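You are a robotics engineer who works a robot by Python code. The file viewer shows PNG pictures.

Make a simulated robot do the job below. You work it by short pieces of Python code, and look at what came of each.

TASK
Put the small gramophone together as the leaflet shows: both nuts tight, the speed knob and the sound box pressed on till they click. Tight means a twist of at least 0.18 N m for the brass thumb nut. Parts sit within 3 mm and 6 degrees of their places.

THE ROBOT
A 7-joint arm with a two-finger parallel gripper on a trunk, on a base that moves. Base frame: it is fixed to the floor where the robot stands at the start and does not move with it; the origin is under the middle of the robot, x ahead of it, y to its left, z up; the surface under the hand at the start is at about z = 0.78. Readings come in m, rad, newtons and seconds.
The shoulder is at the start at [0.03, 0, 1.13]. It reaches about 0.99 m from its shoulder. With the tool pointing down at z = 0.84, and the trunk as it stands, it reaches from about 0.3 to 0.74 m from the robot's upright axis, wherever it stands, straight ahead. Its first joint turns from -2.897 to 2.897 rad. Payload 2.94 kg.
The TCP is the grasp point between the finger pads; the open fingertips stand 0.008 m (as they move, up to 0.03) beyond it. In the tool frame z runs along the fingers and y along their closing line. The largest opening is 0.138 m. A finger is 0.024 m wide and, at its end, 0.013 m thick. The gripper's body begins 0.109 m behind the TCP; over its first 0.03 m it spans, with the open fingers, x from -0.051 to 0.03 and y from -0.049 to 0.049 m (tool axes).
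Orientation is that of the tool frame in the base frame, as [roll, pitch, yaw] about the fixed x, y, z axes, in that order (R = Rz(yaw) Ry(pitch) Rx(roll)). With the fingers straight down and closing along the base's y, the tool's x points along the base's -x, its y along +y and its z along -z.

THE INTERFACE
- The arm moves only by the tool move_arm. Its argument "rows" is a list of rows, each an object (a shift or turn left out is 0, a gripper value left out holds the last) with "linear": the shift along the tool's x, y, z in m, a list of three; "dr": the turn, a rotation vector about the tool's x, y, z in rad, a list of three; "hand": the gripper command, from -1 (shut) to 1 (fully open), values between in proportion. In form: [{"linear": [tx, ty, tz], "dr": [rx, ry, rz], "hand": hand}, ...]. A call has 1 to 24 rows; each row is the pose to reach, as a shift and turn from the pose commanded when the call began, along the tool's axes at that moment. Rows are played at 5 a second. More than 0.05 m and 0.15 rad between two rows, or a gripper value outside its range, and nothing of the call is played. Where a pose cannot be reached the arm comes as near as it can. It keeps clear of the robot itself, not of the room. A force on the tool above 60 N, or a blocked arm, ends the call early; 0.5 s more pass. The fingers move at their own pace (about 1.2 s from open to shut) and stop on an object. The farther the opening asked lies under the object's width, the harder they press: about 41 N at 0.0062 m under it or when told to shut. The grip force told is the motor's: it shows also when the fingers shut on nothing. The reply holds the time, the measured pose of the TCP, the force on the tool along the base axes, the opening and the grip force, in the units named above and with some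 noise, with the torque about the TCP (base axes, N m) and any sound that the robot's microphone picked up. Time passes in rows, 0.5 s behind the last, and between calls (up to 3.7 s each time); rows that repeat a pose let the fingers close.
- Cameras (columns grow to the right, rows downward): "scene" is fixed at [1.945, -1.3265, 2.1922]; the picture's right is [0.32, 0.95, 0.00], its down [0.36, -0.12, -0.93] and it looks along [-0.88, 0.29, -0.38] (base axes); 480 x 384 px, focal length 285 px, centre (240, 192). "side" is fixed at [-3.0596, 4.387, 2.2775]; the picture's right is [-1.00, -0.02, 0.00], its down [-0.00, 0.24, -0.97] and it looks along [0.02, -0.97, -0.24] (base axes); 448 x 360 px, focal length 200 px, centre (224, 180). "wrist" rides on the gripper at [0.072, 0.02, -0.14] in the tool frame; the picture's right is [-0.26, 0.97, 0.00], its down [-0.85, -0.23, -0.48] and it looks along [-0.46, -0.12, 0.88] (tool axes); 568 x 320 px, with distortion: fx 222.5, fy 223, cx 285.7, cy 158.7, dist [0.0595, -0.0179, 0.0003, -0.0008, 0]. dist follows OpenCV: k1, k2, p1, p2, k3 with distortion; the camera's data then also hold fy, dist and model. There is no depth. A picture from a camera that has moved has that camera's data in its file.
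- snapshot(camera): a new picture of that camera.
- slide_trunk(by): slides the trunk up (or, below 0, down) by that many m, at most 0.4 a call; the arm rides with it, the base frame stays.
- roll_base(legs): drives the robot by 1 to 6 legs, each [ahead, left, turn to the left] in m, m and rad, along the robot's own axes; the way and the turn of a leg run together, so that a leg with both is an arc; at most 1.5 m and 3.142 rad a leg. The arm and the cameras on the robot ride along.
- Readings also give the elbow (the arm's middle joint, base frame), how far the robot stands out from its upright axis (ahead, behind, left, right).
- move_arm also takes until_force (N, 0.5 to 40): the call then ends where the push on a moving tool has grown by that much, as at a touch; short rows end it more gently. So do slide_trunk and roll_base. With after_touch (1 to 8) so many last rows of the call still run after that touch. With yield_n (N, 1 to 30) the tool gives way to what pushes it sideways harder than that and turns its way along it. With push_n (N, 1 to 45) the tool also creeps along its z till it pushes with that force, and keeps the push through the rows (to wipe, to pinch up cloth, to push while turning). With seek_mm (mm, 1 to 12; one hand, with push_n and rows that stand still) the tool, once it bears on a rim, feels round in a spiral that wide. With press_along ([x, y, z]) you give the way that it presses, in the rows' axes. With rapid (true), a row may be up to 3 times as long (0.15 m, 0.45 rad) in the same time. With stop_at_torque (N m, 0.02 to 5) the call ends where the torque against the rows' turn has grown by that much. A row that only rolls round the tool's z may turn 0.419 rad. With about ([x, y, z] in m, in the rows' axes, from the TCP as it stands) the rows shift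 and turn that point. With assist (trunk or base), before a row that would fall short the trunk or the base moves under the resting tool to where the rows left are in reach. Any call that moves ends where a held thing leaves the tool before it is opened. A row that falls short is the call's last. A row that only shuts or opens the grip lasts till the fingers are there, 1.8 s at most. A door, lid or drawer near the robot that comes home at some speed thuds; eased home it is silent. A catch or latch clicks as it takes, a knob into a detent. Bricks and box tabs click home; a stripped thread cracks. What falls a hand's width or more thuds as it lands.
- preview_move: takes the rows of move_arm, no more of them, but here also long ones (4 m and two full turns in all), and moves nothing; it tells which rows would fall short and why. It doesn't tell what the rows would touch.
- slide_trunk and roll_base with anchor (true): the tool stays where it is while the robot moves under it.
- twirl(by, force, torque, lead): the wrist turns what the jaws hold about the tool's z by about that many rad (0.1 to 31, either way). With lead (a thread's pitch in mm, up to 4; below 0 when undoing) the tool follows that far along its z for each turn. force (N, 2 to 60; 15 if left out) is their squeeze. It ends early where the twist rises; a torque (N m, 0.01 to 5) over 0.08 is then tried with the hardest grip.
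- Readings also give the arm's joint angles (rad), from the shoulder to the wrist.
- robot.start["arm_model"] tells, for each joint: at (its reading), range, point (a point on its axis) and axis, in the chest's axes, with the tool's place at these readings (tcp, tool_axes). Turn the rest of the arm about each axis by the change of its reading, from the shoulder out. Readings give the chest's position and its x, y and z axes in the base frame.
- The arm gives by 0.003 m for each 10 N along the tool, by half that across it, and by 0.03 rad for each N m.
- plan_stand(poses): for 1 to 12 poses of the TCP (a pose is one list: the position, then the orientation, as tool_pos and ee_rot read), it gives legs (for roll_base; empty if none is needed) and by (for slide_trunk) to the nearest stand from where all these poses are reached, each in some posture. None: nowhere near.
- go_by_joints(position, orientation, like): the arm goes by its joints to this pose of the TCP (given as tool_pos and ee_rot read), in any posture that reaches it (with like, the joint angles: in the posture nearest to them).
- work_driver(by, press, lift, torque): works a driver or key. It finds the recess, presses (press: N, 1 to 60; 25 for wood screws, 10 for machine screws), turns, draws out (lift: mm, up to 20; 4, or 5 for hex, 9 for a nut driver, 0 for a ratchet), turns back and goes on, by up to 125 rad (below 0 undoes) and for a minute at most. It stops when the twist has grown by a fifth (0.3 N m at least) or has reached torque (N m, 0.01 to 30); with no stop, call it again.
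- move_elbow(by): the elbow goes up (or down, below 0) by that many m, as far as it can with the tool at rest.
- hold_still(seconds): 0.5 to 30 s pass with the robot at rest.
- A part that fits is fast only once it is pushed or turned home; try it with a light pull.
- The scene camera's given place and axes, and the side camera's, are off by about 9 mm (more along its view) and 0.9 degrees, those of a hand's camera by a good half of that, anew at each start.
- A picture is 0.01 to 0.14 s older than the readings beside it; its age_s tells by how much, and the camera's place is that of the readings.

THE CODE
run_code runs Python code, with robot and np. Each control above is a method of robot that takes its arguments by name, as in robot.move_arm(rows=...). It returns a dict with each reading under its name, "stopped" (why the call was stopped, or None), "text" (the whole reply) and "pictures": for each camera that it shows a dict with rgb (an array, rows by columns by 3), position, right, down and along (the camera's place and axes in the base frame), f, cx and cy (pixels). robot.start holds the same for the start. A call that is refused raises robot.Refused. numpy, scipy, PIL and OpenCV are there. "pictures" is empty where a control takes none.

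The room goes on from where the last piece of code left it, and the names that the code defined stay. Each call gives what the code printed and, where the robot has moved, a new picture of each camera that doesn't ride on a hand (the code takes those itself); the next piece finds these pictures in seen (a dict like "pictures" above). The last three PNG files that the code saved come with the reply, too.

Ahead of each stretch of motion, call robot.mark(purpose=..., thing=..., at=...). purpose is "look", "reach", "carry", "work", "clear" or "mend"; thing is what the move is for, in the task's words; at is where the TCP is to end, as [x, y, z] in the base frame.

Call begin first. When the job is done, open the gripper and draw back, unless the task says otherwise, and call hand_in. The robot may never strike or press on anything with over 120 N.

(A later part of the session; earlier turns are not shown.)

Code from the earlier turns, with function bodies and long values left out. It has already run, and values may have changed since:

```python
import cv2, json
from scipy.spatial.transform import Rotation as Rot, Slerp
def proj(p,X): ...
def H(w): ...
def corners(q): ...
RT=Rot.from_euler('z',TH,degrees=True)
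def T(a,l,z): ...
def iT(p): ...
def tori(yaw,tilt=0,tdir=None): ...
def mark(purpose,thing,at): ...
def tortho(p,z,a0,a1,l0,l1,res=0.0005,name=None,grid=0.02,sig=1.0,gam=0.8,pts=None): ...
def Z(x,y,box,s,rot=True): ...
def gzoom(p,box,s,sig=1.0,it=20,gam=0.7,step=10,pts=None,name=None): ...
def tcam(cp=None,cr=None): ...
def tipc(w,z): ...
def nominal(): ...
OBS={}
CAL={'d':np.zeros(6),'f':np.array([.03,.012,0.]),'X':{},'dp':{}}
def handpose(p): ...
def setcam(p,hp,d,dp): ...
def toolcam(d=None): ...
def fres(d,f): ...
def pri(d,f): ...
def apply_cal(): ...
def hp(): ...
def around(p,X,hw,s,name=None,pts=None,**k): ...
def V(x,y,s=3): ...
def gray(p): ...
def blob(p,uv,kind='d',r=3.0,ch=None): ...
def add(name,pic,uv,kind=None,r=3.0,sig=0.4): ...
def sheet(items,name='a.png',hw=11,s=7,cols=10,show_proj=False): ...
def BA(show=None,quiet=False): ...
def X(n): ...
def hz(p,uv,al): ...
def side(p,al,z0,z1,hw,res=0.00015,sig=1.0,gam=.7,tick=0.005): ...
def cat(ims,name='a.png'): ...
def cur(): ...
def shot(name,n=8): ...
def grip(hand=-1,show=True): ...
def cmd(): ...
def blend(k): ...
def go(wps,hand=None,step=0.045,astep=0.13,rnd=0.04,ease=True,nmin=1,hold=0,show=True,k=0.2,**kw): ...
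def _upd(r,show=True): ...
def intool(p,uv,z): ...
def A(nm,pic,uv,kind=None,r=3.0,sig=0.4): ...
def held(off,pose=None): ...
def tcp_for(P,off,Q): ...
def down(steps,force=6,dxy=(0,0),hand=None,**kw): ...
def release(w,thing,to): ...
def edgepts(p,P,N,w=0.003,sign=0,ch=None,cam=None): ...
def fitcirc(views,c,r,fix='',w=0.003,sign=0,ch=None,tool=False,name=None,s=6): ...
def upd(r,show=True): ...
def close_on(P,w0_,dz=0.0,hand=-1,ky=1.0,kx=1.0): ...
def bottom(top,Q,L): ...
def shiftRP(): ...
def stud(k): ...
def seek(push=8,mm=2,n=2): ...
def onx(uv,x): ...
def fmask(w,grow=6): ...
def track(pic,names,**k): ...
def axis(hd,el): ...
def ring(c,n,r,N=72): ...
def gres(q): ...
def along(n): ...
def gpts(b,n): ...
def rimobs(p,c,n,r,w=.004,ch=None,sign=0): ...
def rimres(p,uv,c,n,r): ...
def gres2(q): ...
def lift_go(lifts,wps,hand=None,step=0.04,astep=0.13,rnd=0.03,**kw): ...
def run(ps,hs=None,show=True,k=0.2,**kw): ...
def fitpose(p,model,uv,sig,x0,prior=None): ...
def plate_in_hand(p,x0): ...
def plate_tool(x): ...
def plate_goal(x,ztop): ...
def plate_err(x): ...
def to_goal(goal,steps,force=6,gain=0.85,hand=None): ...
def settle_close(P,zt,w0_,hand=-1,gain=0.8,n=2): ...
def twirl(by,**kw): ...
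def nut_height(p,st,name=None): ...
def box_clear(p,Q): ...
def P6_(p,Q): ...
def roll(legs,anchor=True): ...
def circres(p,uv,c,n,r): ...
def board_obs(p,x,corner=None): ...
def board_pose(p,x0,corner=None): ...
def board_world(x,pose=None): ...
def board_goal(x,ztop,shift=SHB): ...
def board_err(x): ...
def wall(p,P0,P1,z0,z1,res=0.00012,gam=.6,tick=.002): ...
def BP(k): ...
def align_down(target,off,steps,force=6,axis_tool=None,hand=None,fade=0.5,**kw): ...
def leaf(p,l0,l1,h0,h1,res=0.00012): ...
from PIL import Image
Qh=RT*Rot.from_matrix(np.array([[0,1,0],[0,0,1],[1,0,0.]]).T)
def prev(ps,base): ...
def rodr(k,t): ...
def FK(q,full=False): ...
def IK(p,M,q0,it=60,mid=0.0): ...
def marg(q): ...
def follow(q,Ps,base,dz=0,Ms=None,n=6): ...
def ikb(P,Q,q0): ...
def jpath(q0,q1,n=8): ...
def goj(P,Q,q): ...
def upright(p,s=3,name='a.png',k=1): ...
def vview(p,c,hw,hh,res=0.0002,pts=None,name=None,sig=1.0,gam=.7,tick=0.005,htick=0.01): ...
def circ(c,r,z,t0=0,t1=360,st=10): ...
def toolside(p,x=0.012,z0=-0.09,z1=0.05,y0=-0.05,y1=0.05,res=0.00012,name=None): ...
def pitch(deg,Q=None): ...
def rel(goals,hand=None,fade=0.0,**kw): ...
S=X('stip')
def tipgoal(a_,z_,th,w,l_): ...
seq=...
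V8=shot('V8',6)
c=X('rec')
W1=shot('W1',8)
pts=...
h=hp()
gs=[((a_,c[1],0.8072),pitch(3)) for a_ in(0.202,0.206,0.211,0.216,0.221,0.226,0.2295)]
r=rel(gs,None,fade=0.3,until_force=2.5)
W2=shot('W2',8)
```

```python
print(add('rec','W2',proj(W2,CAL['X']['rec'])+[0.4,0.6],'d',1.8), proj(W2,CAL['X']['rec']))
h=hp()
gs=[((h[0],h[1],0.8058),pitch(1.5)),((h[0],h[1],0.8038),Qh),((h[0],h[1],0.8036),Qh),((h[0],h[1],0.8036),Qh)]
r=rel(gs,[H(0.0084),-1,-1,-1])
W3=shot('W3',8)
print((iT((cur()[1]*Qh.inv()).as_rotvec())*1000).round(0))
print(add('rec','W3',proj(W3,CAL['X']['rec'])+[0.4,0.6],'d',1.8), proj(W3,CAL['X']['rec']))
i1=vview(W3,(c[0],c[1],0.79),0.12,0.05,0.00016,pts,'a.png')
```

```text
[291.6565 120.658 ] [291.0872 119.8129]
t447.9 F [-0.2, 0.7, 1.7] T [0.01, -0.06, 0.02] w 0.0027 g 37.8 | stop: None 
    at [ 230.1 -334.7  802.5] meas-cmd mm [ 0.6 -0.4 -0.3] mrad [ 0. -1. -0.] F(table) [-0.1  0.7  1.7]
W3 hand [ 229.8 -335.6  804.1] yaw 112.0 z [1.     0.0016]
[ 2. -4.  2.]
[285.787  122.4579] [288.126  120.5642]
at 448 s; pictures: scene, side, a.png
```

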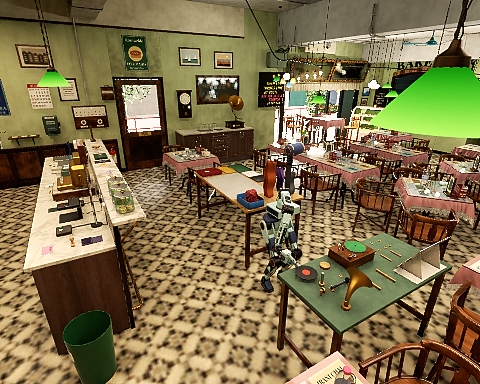

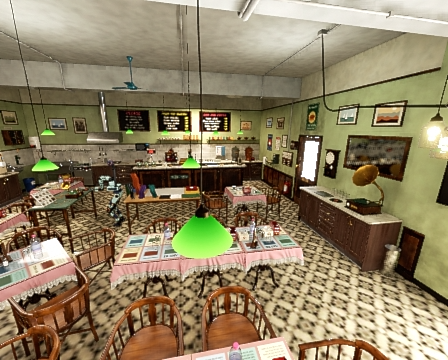

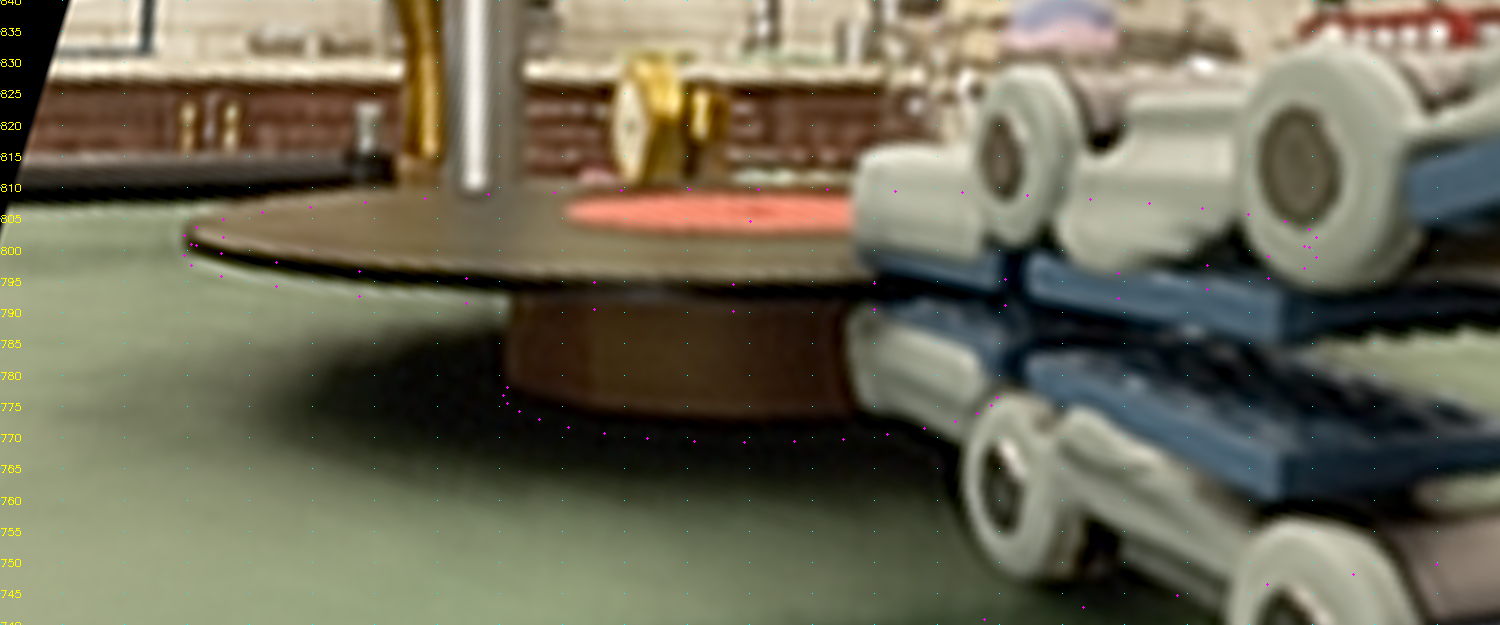

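```python
del OBS['rec']['W3']
o=W3['position']; C=T(c[0],c[1],0.79); d=C-o; d[2]=0; d/=np.linalg.norm(d); rt=np.array([d[1],-d[0],0])
uvh=proj(W3,T(c[0],c[1],0.8062)+rt*0.0014); add('rec','W3',uvh,None,sig=0.6)
BA(show=['rec'])
a,Qm=cur(); offR=Qm.inv().apply(CAL['X']['rec']-a); print('hole (top) in tool',(offR*1000).round(1),(hp()*1000).round(1))
OBS['rec0']=OBS.pop('rec'); CAL['X']['rec0']=CAL['X'].pop('rec')
offR=offR-[0,0.0027,0]
S=X('stip'); Sg=S+[0.0006,-0.0002,0]
Pg=T(*Sg)+[0,0,0.004]-Qh.apply(offR); g=iT(Pg); print(g)
mark('carry','record',T(g[0],g[1],0.902))
r=lift_go([3,6,12],[(T(0.232,-0.30,0.90),Qh),(T(0.24,-0.13,0.955),Qh),(T(g[0],g[1]-0.01,0.955),Qh),(T(g[0],g[1],0.928),Qh),(Pg,Qh)],step=0.04,rnd=0.04)
W4=shot('W4',8)
print((iT((cur()[1]*Qh.inv()).as_rotvec())*1000).round(0)); c=held(offR); print((c*1000).round(1),(S*1000).round(1))
pts=circ(c,0.086,c[2]+.0027)+[c+[0,0,.0027]]+[(S[0],S[1],z) for z in np.arange(0.886,0.907,0.004)]
i1=vview(W4,(S[0],S[1],0.89),0.12,0.04,0.00016,pts,'a.png')
```

```text
cal [  6.53   1.67   6.99   7.52 -12.31   4.29  28.26  11.82   0.89] sd [0.2 0.2 0.3 0.6 0.7 0.6 0.7 0.2 0.2] rms 0.41
rec       [ 327.9 -335.8  805.1] sd [0.6 0.5 0.4] F3:0.6 w0:0.1 D3:0.3 N4:0.2 R3:0.4 S3:0.3 U3:0.5 U4:0.3 V1:0.2 W1:0.3 W2:0.2 W3:0.7
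hole (top) in tool [-1.   1.1 97.9] [ 230.  -335.   803.6]
[0.2508 0.1747 0.9117]
t452.4 F [-0.1, 0.3, -1.2] T [-0.02, 0.09, 0.01] w 0.0027 g 37.9 | stop: None 
    at [251.6 174.9 911.5] meas-cmd mm [ 0.8  0.2 -0.2] mrad [-3.  0.  3.] F(table) [-0.   0.3 -1.2]
W4 hand [251.7 173.8 911.5] yaw 19.7 z [1.     0.0032]
[-2. -1.  3.]
[349.6 173.1 910. ] [348.1 173.9 906.1]
at 452 s; pictures: scene, side, a.png
```

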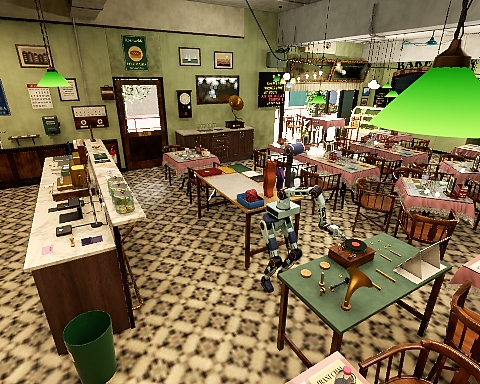

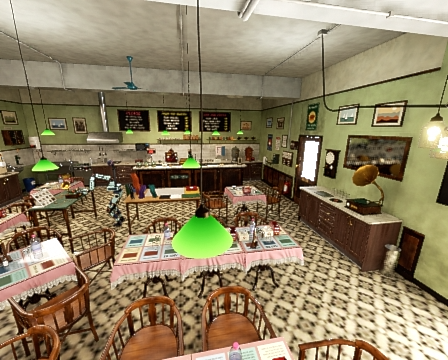

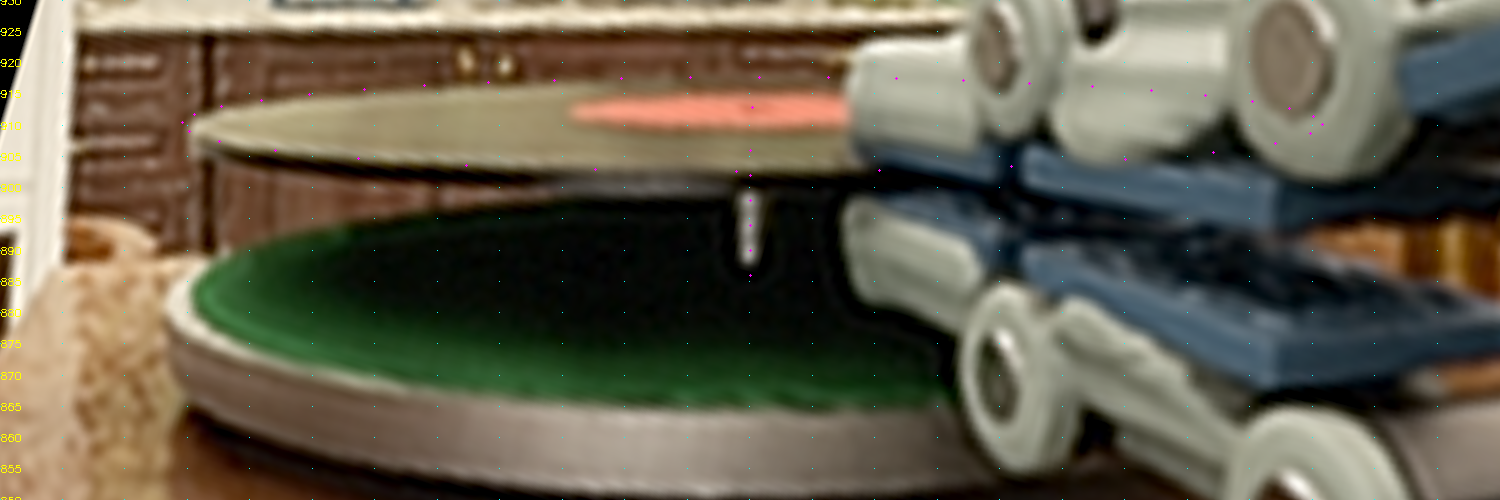

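```python
h=hp(); e=np.array([-0.0008,0.0011])
gs=[((h[0]+e[0],h[1]+e[1],h[2]-z/1000),Rot.from_rotvec([0,0,0.003])*Qh) for z in np.cumsum([0.5,1,1,1,1,1.2,1.2,1.2,0.8])]
r=rel(gs,None,fade=0.3,until_force=2)
W5=shot('W5',8); c=held(offR); print((c*1000).round(1))
pts=circ(c,0.086,c[2]+.0027)+[c+[0,0,.0027]]+[(S[0],S[1],z) for z in np.arange(0.886,0.907,0.004)]
i1=vview(W5,(S[0],S[1],0.89),0.12,0.04,0.00016,pts,'a.png')
```

```text
t454.2 F [-0.2, 0.9, -0.2] T [0.0, 0.03, -0.03] w 0.0027 g 37.7 | stop: stopped in row 7: the force on the tool changed by as much as was asked; the commanded pose now lies on the row's line, as far along as the tool got 
    at [250.3 175.  907.5] meas-cmd mm [-0.1 -0.6  0. ] mrad [-4. -4.  2.] F(table) [-0.   0.9 -0.2]
W5 hand [251.  175.1 908.6] yaw 58.9 z [1.     0.0032]
[348.9 174.4 907.4]
at 454 s; pictures: scene, side, a.png
```

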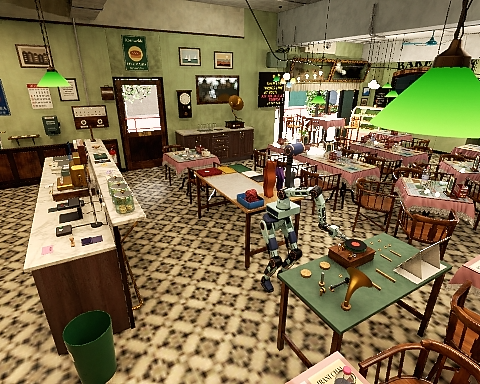

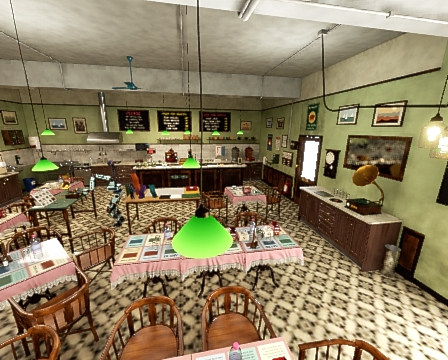

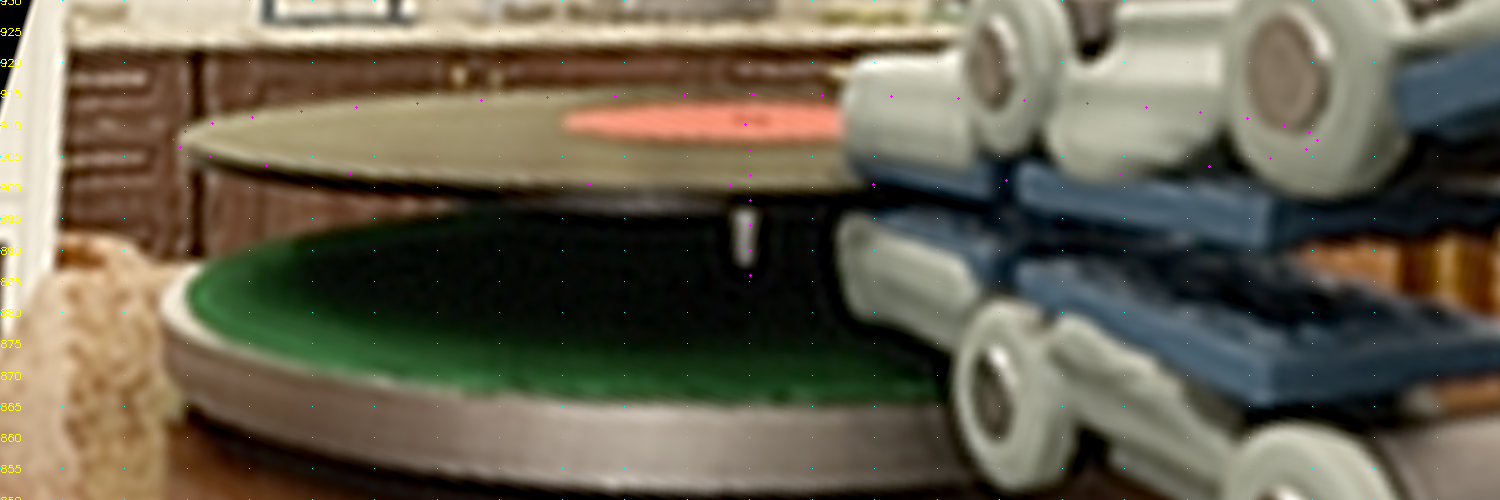

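```python
ims=[vview(p,(S[0],S[1],0.902),0.035,0.018,0.00005,None,None,sig=1.0,gam=0.6,htick=0.002) for p in (W4,W5)]
Image.fromarray(np.vstack(ims)).save('a.png')
ims=[vview(p,(0.3279,-0.3358,0.805),0.035,0.008,0.00005,None,None,sig=1.0,gam=0.6,htick=0.002) for p in (W1,W2,W3)]+[vview(V8,(S[0],S[1],0.897),0.035,0.012,0.00005,None,None,sig=1.0,gam=0.6,htick=0.002)]
Image.fromarray(np.vstack(ims)).save('b.png')
```

```text
at 454 s; pictures: a.png, b.png
```

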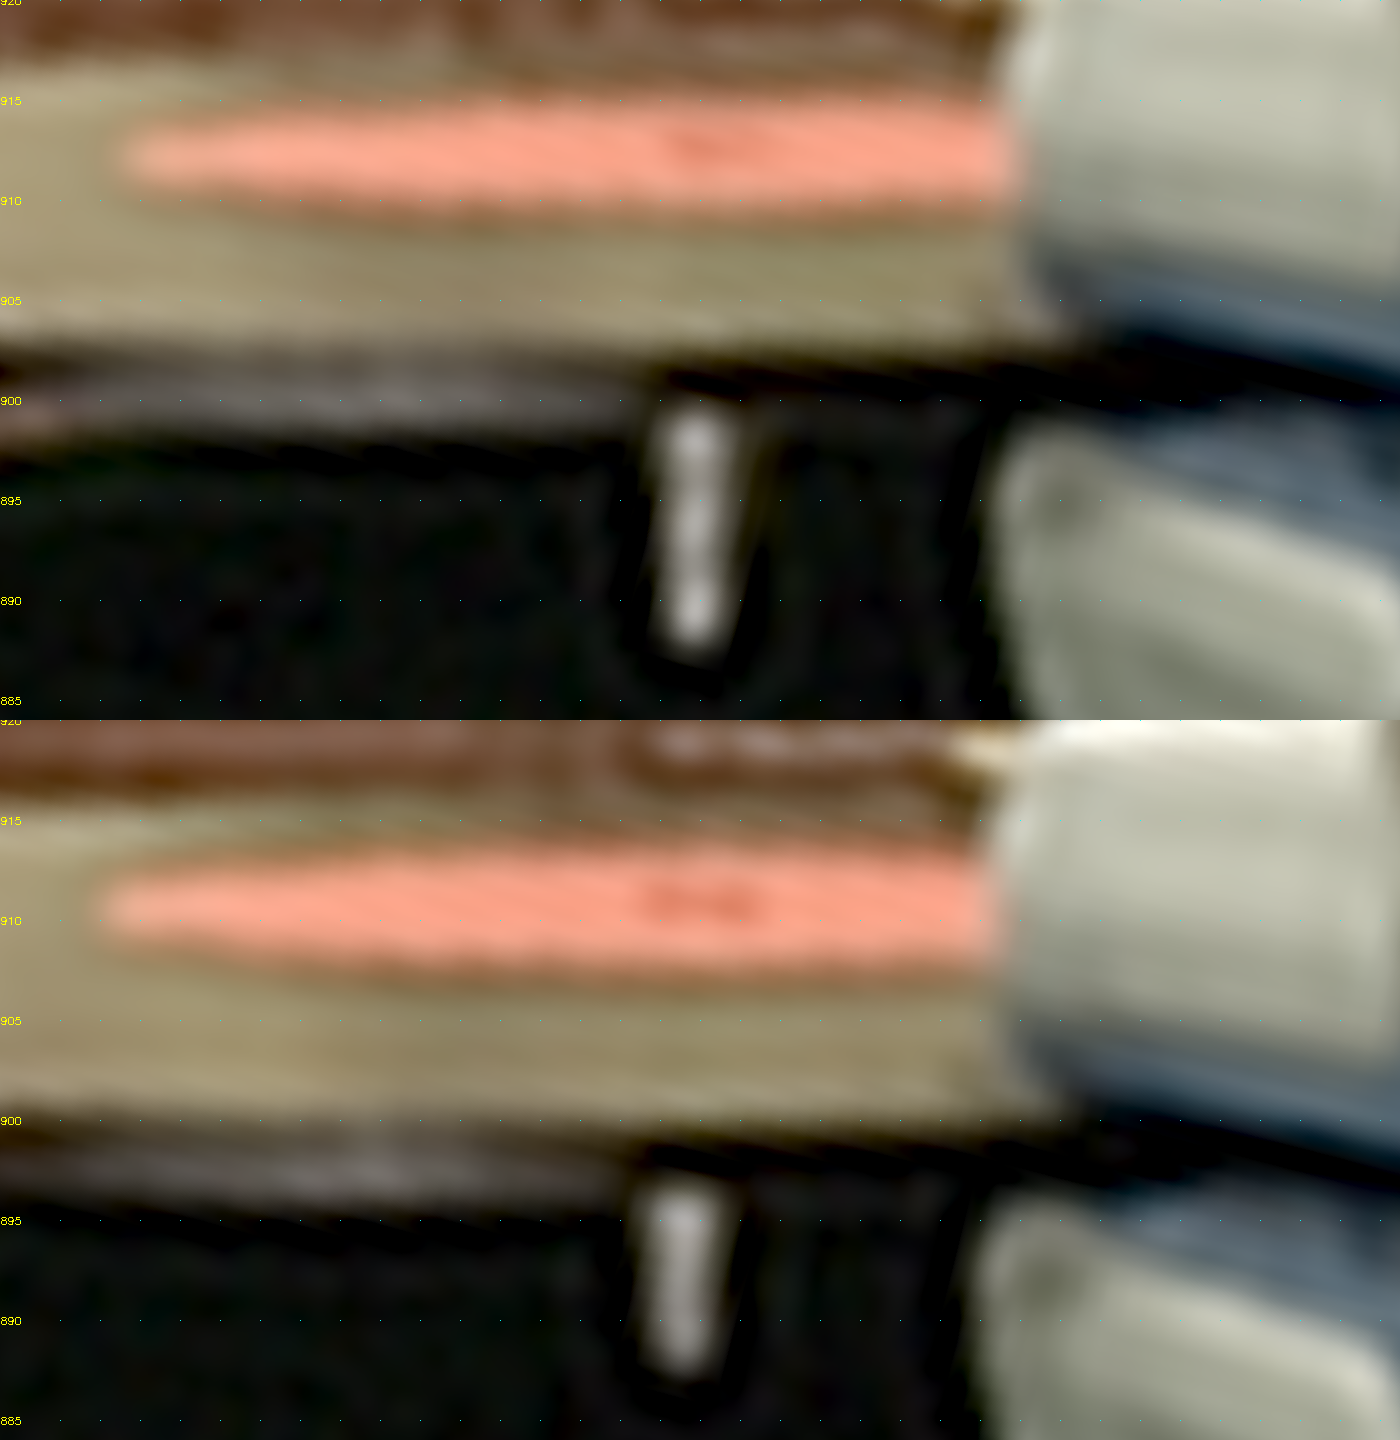

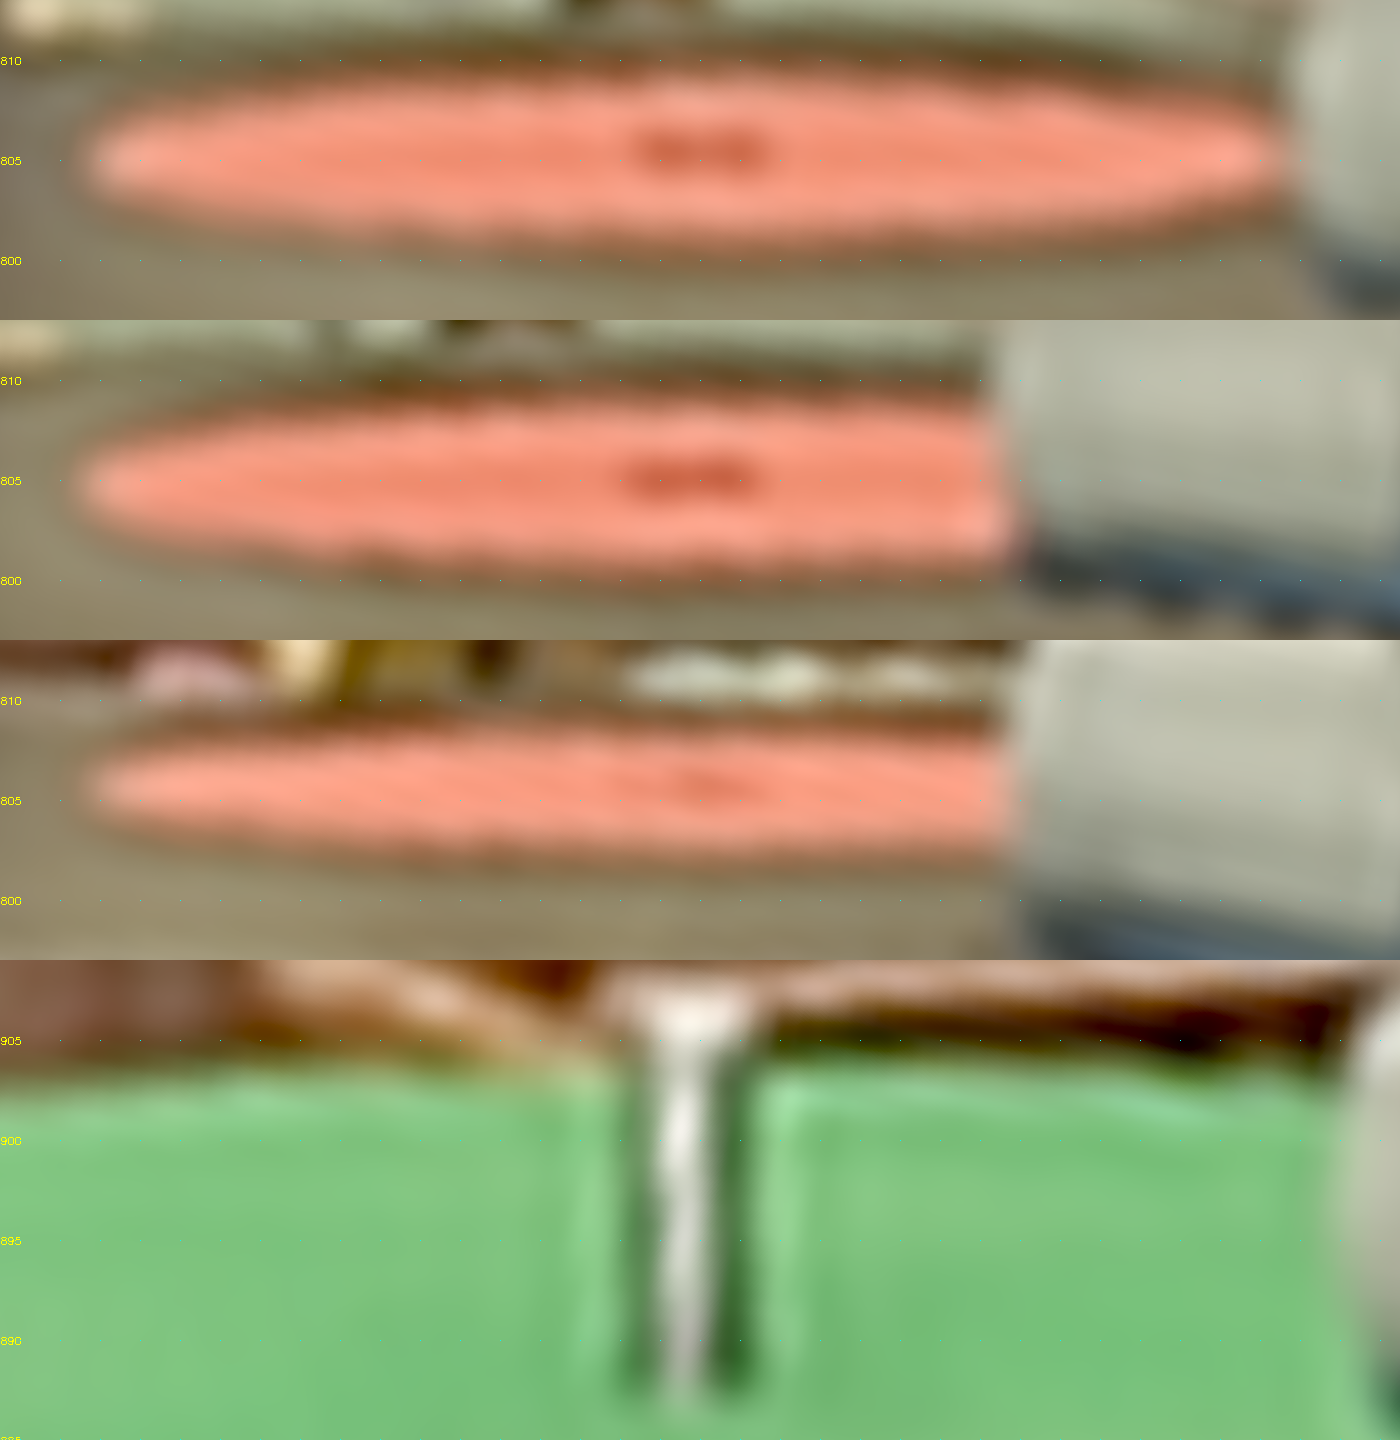

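```python
a,Q=cmd(); e=T(0.0003,0.001,0)
ps=[(a+e*k_-[0,0,z/1000],Q) for k_,z in [(0.6,0.1),(1,0.3),(1,0.8),(1,1.5),(1,2.3),(1,3.2),(1,4.1),(1,5.0)]]
r=run(ps,None,until_force=2.5)
W6=shot('W6',8); c=held(offR); print((c*1000).round(1))
ims=[vview(p,(S[0],S[1],0.902),0.035,0.018,0.00005,None,None,sig=1.0,gam=0.6,htick=0.002) for p in (W6,)]
Image.fromarray(np.vstack(ims)).save('a.png')
```

```text
t456.2 F [0.9, 0.4, 0.7] T [0.02, -0.08, -0.02] w 0.0027 g 38.3 | stop: stopped in row 7: the force on the tool changed by as much as was asked; the commanded pose now lies on the row's line, as far along as the tool got 
    at [250.7 176.8 906.5] meas-cmd mm [0.  0.3 0. ] mrad [  3. -10.  -2.] F(table) [1.  0.2 0.7]
W6 hand [250.4 176.4 906.9] yaw 104.6 z [ 0.9999 -0.0001]
[348.4 175.4 906.4]
at 456 s; pictures: scene, side, a.png
```

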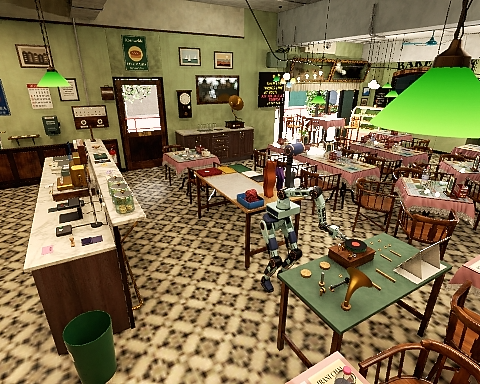

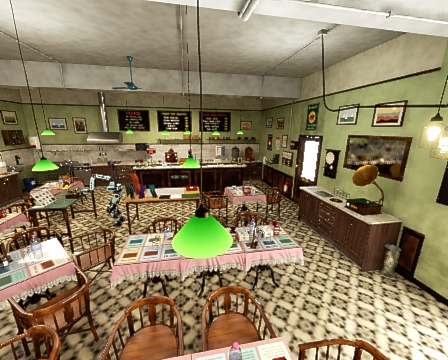

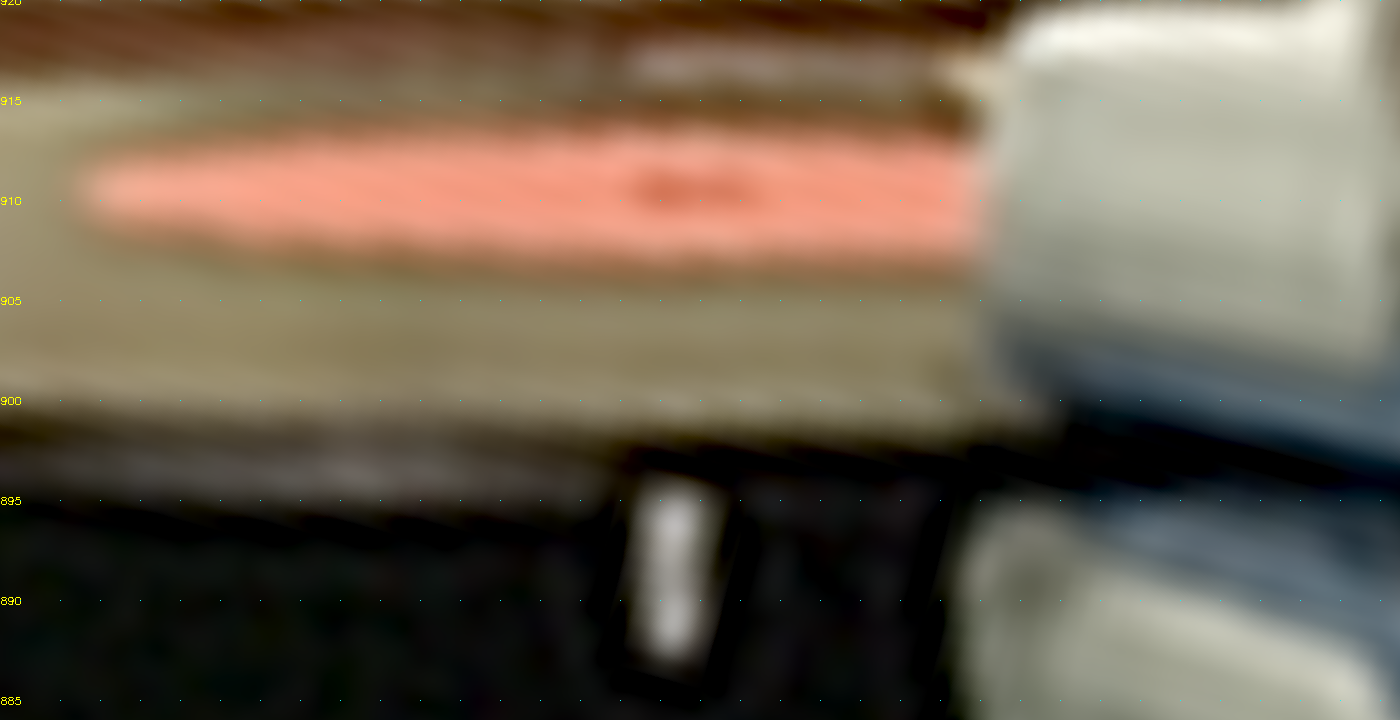

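```python
a,Q=cmd(); dv=T(0.94,-0.33,0); nv=T(0.33,0.94,0)
ps=[(a+dv*x/1000+nv*y/1000,Q) for x,y in [(0,0.4),(0.3,0.7),(0.7,0.7),(1.1,0.7),(1.5,0.7),(1.9,0.7),(1.9,0.7)]]
r=run(ps,None,until_force=3)
W7=shot('W7',8); c=held(offR); print((c*1000).round(1))
ims=[vview(p,(S[0],S[1],0.902),0.035,0.018,0.00005,None,None,sig=1.0,gam=0.6,htick=0.002) for p in (W7,)]
Image.fromarray(np.vstack(ims)).save('a.png')
```

```text
t457.7 F [-0.1, -0.3, 2.5] T [0.05, -0.18, -0.04] w 0.0027 g 38.5 | stop: None 
    at [251.9 176.5 907.4] meas-cmd mm [-0.7 -0.   0.9] mrad [-2. -2. -2.] F(table) [-0.2 -0.3  2.5]
W7 hand [252.5 175.6 907.9] yaw 82.4 z [ 1.     -0.0012]
[350.5 174.4 906.9]
at 458 s; pictures: scene, side, a.png
```

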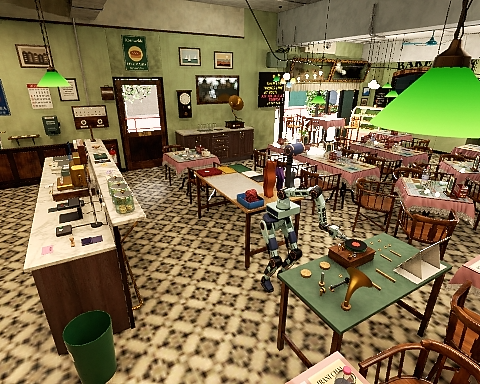

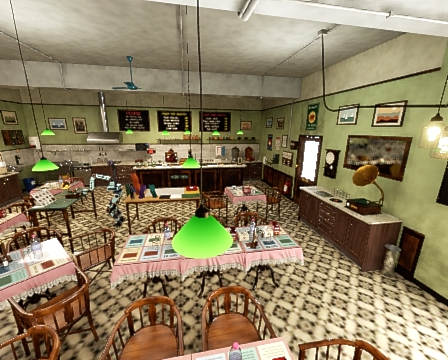

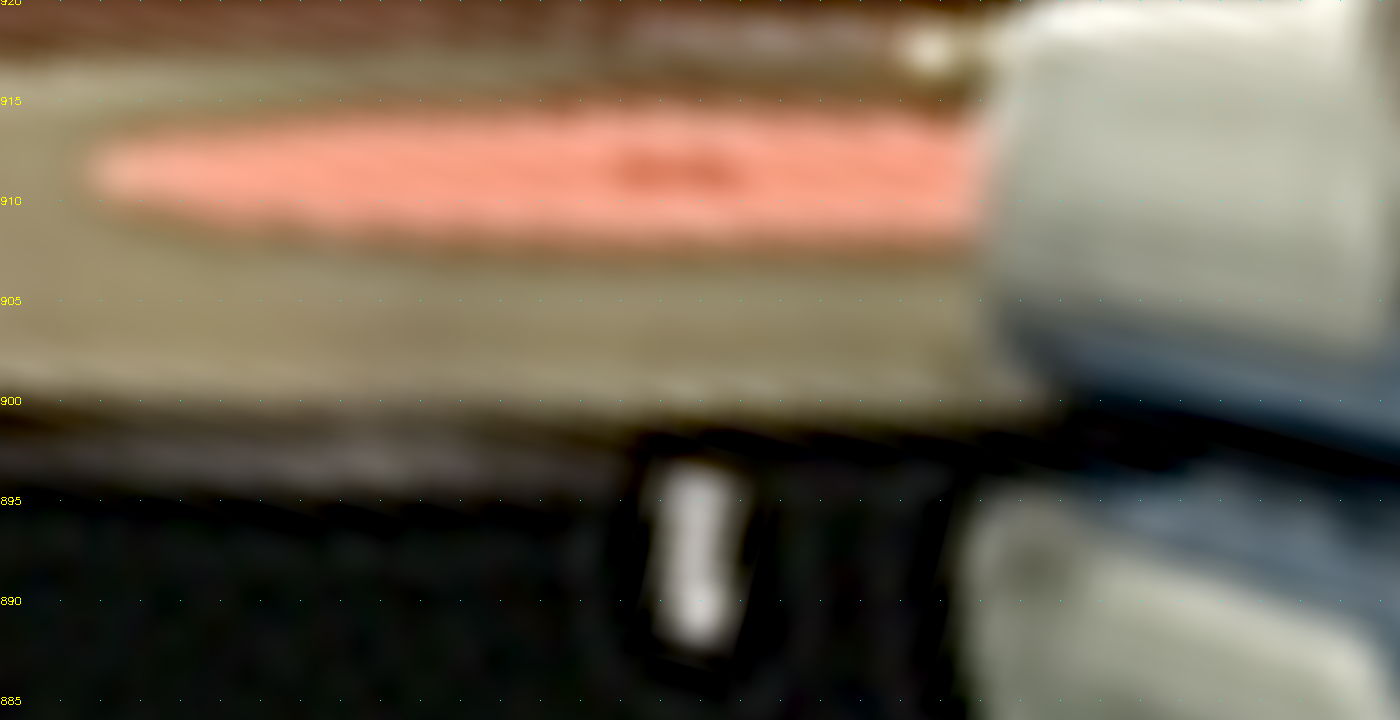

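```python
a,Q=cmd()
ps=[(a+dv*x/1000+nv*y/1000,Q) for x,y in [(-0.8,-0.3),(-1.6,-0.5),(-2.2,-0.5),(-2.7,-0.5),(-3.1,-0.5),(-3.5,-0.5),(-3.9,-0.5),(-3.9,-0.5)]]
r=run(ps,None,until_force=3.5)
W8=shot('W8',8); c=held(offR); print((c*1000).round(1))
ims=[vview(p,(S[0],S[1],0.902),0.035,0.018,0.00005,None,None,sig=1.0,gam=0.6,htick=0.002) for p in (W8,)]
Image.fromarray(np.vstack(ims)).save('a.png')
```

```text
t459.5 F [0.3, -0.9, 2.2] T [0.01, -0.14, -0.06] w 0.0027 g 38.2 | stop: None 
    at [250.3 177.  908.5] meas-cmd mm [ 1.6 -0.3  1.8] mrad [-1.  0. -1.] F(table) [ 0.1 -0.9  2.2]
W8 hand [250.1 176.7 908.3] yaw 85.6 z [ 1.     -0.0018]
[348.  175.5 906.9]
at 460 s; pictures: scene, side, a.png
```

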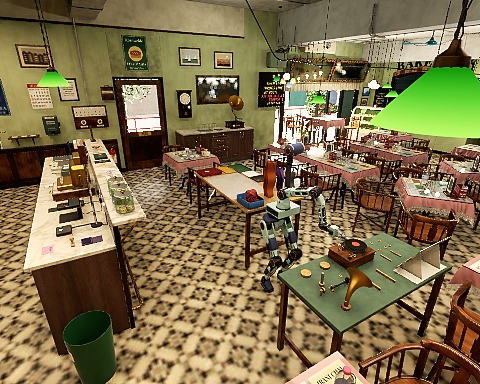

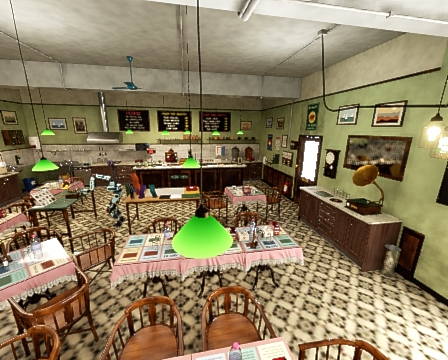

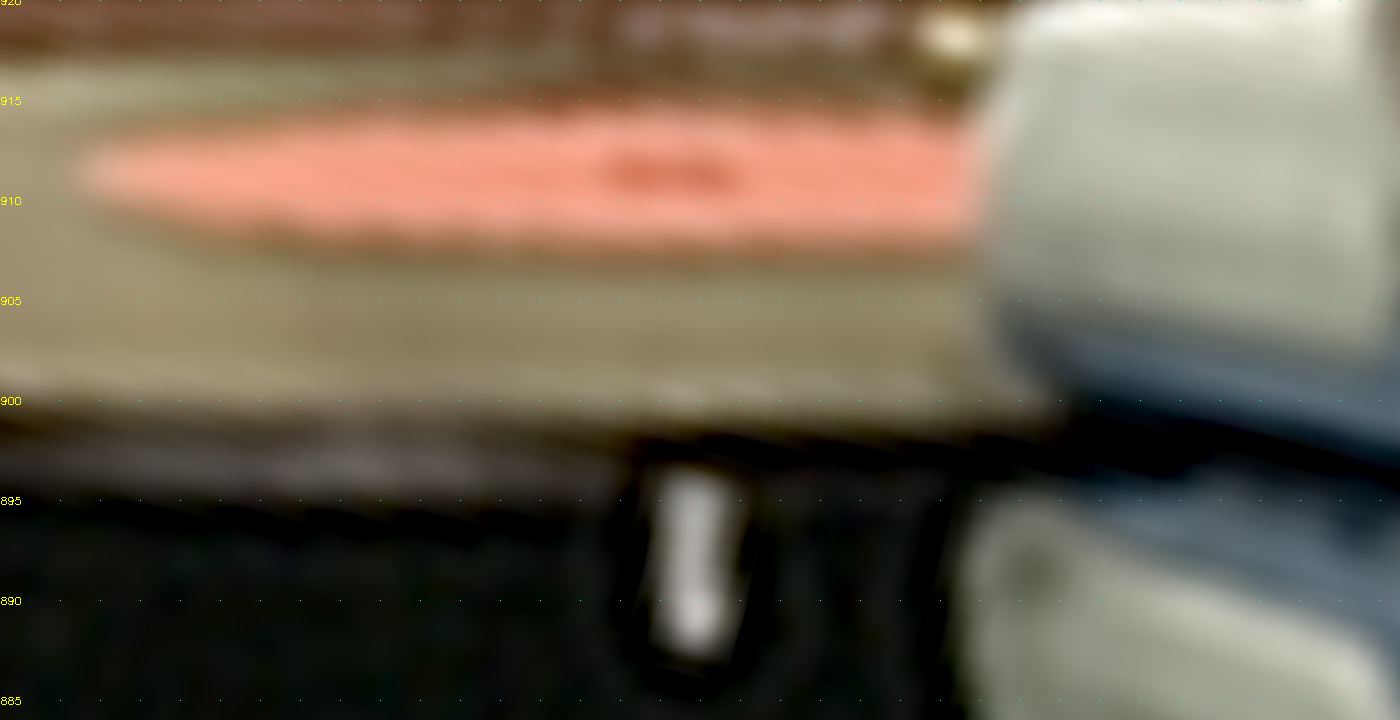

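```python
a,Q=cmd()
ps=[(a+dv*x/1000+nv*y/1000,Q) for x,y in [(-0.1,-0.5),(-0.2,-0.9),(-0.2,-1.3),(-0.2,-1.6),(-0.2,-1.6)]]
r=run(ps,None,until_force=3.5)
W9=shot('W9',8); c=held(offR); print((c*1000).round(1))
ims=[vview(p,(S[0],S[1],0.902),0.035,0.018,0.00005,None,None,sig=1.0,gam=0.6,htick=0.002) for p in (W9,)]
Image.fromarray(np.vstack(ims)).save('a.png')
```

```text
t460.7 F [0.2, 0.5, 2.1] T [0.04, -0.21, -0.02] w 0.0027 g 37.8 | stop: None 
    at [247.4 175.9 906.6] meas-cmd mm [-0.9  0.  -0.4] mrad [-1. -2. -0.] F(table) [0.3 0.5 2.1]
W9 hand [247.7 175.4 907.7] yaw 81.4 z [ 1.     -0.0003]
[345.6 174.3 906.7]
at 461 s; pictures: scene, side, a.png
```

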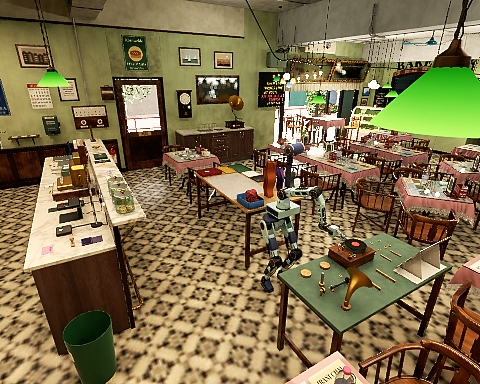

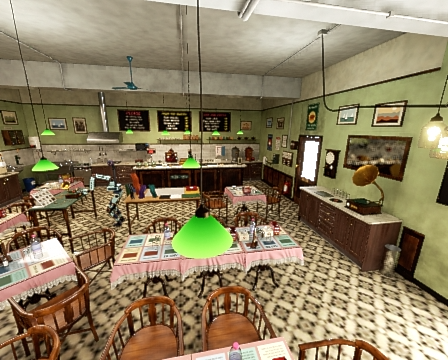

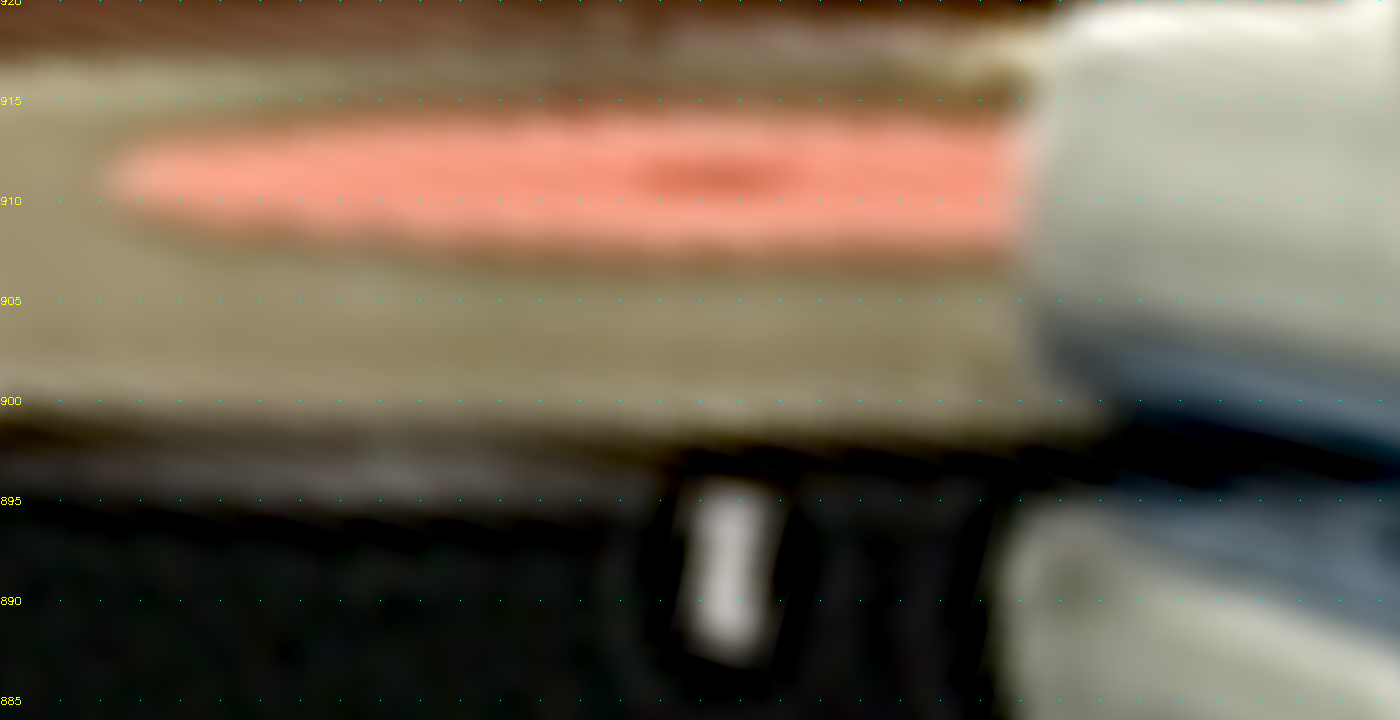

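```python
def planeim(p,kind,box,res=0.0002):
    if kind=='front':
        a_,l0,l1,z0,z1=box; ls=np.arange(l1,l0,-res); zs=np.arange(z1,z0,-res)
        G=np.stack([np.full((len(zs),len(ls)),a_),*np.meshgrid(ls,zs)],-1)
    G=G@RT.as_matrix().T; uv=np.nan_to_num(proj(p,G),nan=-100).astype(np.float32)
    return cv2.remap(p['f32'].astype(np.float32),uv[...,0],uv[...,1],cv2.INTER_CUBIC)
def shift(i0,i1):
    g0=i0.mean(2).astype(np.float32); g1=i1.mean(2).astype(np.float32); M=np.eye(2,3,dtype=np.float32)
    cc,M=cv2.findTransformECC(g0,g1,M,cv2.MOTION_TRANSLATION,(3,100,1e-6),None,5); return M[:,2],cc
seqW=[W4,W5,W6,W7,W8,W9]
boxes={'plate':(0.243,0.150,0.195,0.808,0.842),'corner':(0.24,0.262,0.305,0.85,0.88),'knob':(0.2676,0.065,0.098,0.868,0.895)}
ims=[]
for n,b in boxes.items():
    I=[planeim(p,'front',b) for p in seqW]; ims.append(np.clip(I[0],0,255).astype(np.uint8))
    print(n,[ (shift(I[0],i)[0]*0.2).round(1).tolist() for i in I])
cat(ims,'b.png')
Image.fromarray(np.vstack([vview(p,(S[0],S[1],0.885),0.12,0.035,0.00025,None,None,sig=1.0,gam=0.6) for p in seqW])).save('a.png')
```

```text
plate [[0.0, -0.0], [-0.6000000238418579, 0.10000000149011612], [-0.4000000059604645, 0.8999999761581421], [0.6000000238418579, 0.0], [-0.20000000298023224, -0.6000000238418579], [1.100000023841858, 0.30000001192092896]]
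corner [[-0.0, 0.0], [-0.6000000238418579, 0.30000001192092896], [-1.7999999523162842, 0.699999988079071], [-0.6000000238418579, -0.10000000149011612], [-1.899999976158142, -0.699999988079071], [-0.800000011920929, -0.10000000149011612]]
knob [[-0.0, 0.0], [-0.800000011920929, 0.4000000059604645], [0.10000000149011612, 0.8999999761581421], [1.0, 0.0], [-0.10000000149011612, -0.20000000298023224], [2.5999999046325684, 0.20000000298023224]]
at 461 s; pictures: b.png, a.png
```

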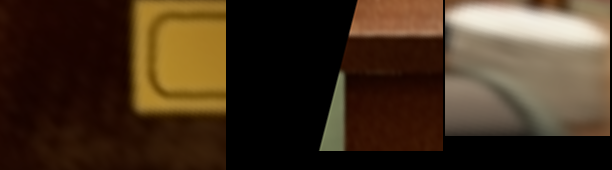

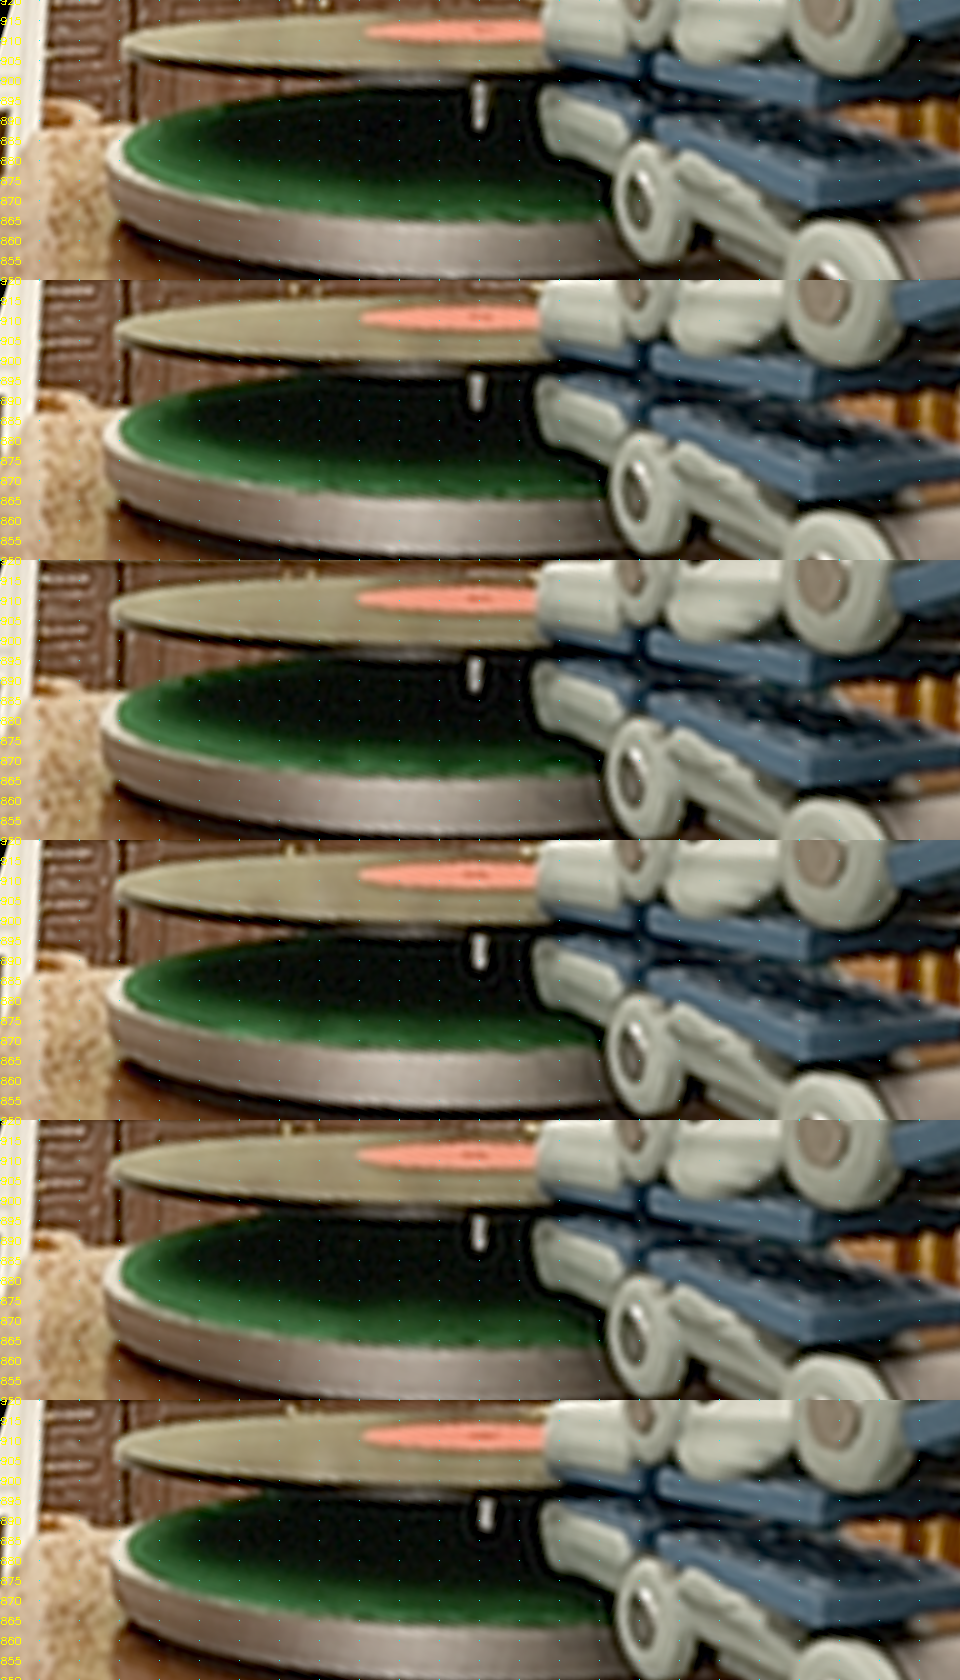

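```python
a,Q=cmd()
t=np.arange(1,25); xs=0.4+t*0.235; ys=-0.2-2.0*np.sin(t*np.pi/3.5)
ps=[(a+dv*x/1000+nv*y/1000,Q) for x,y in zip(xs,ys)]
r=run(ps,None,until_force=4)
W10=shot('W10',8); c=held(offR); print((c*1000).round(1))
ims=[vview(p,(S[0],S[1],0.902),0.035,0.018,0.00005,None,None,sig=1.0,gam=0.6,htick=0.002) for p in (W10,)]
Image.fromarray(np.vstack(ims)).save('a.png')
```

```text
t465.7 F [-0.3, 0.0, 2.0] T [0.04, -0.17, 0.07] w 0.0027 g 38.4 | stop: None 
    at [253.4 173.4 906.4] meas-cmd mm [-0.1  0.5 -0.6] mrad [-1.  0.  4.] F(table) [-0.3  0.1  2. ]
W10 hand [253.3 172.9 906.9] yaw 105.1 z [1.     0.0031]
[351.2 172.2 905.7]
at 466 s; pictures: scene, side, a.png
```

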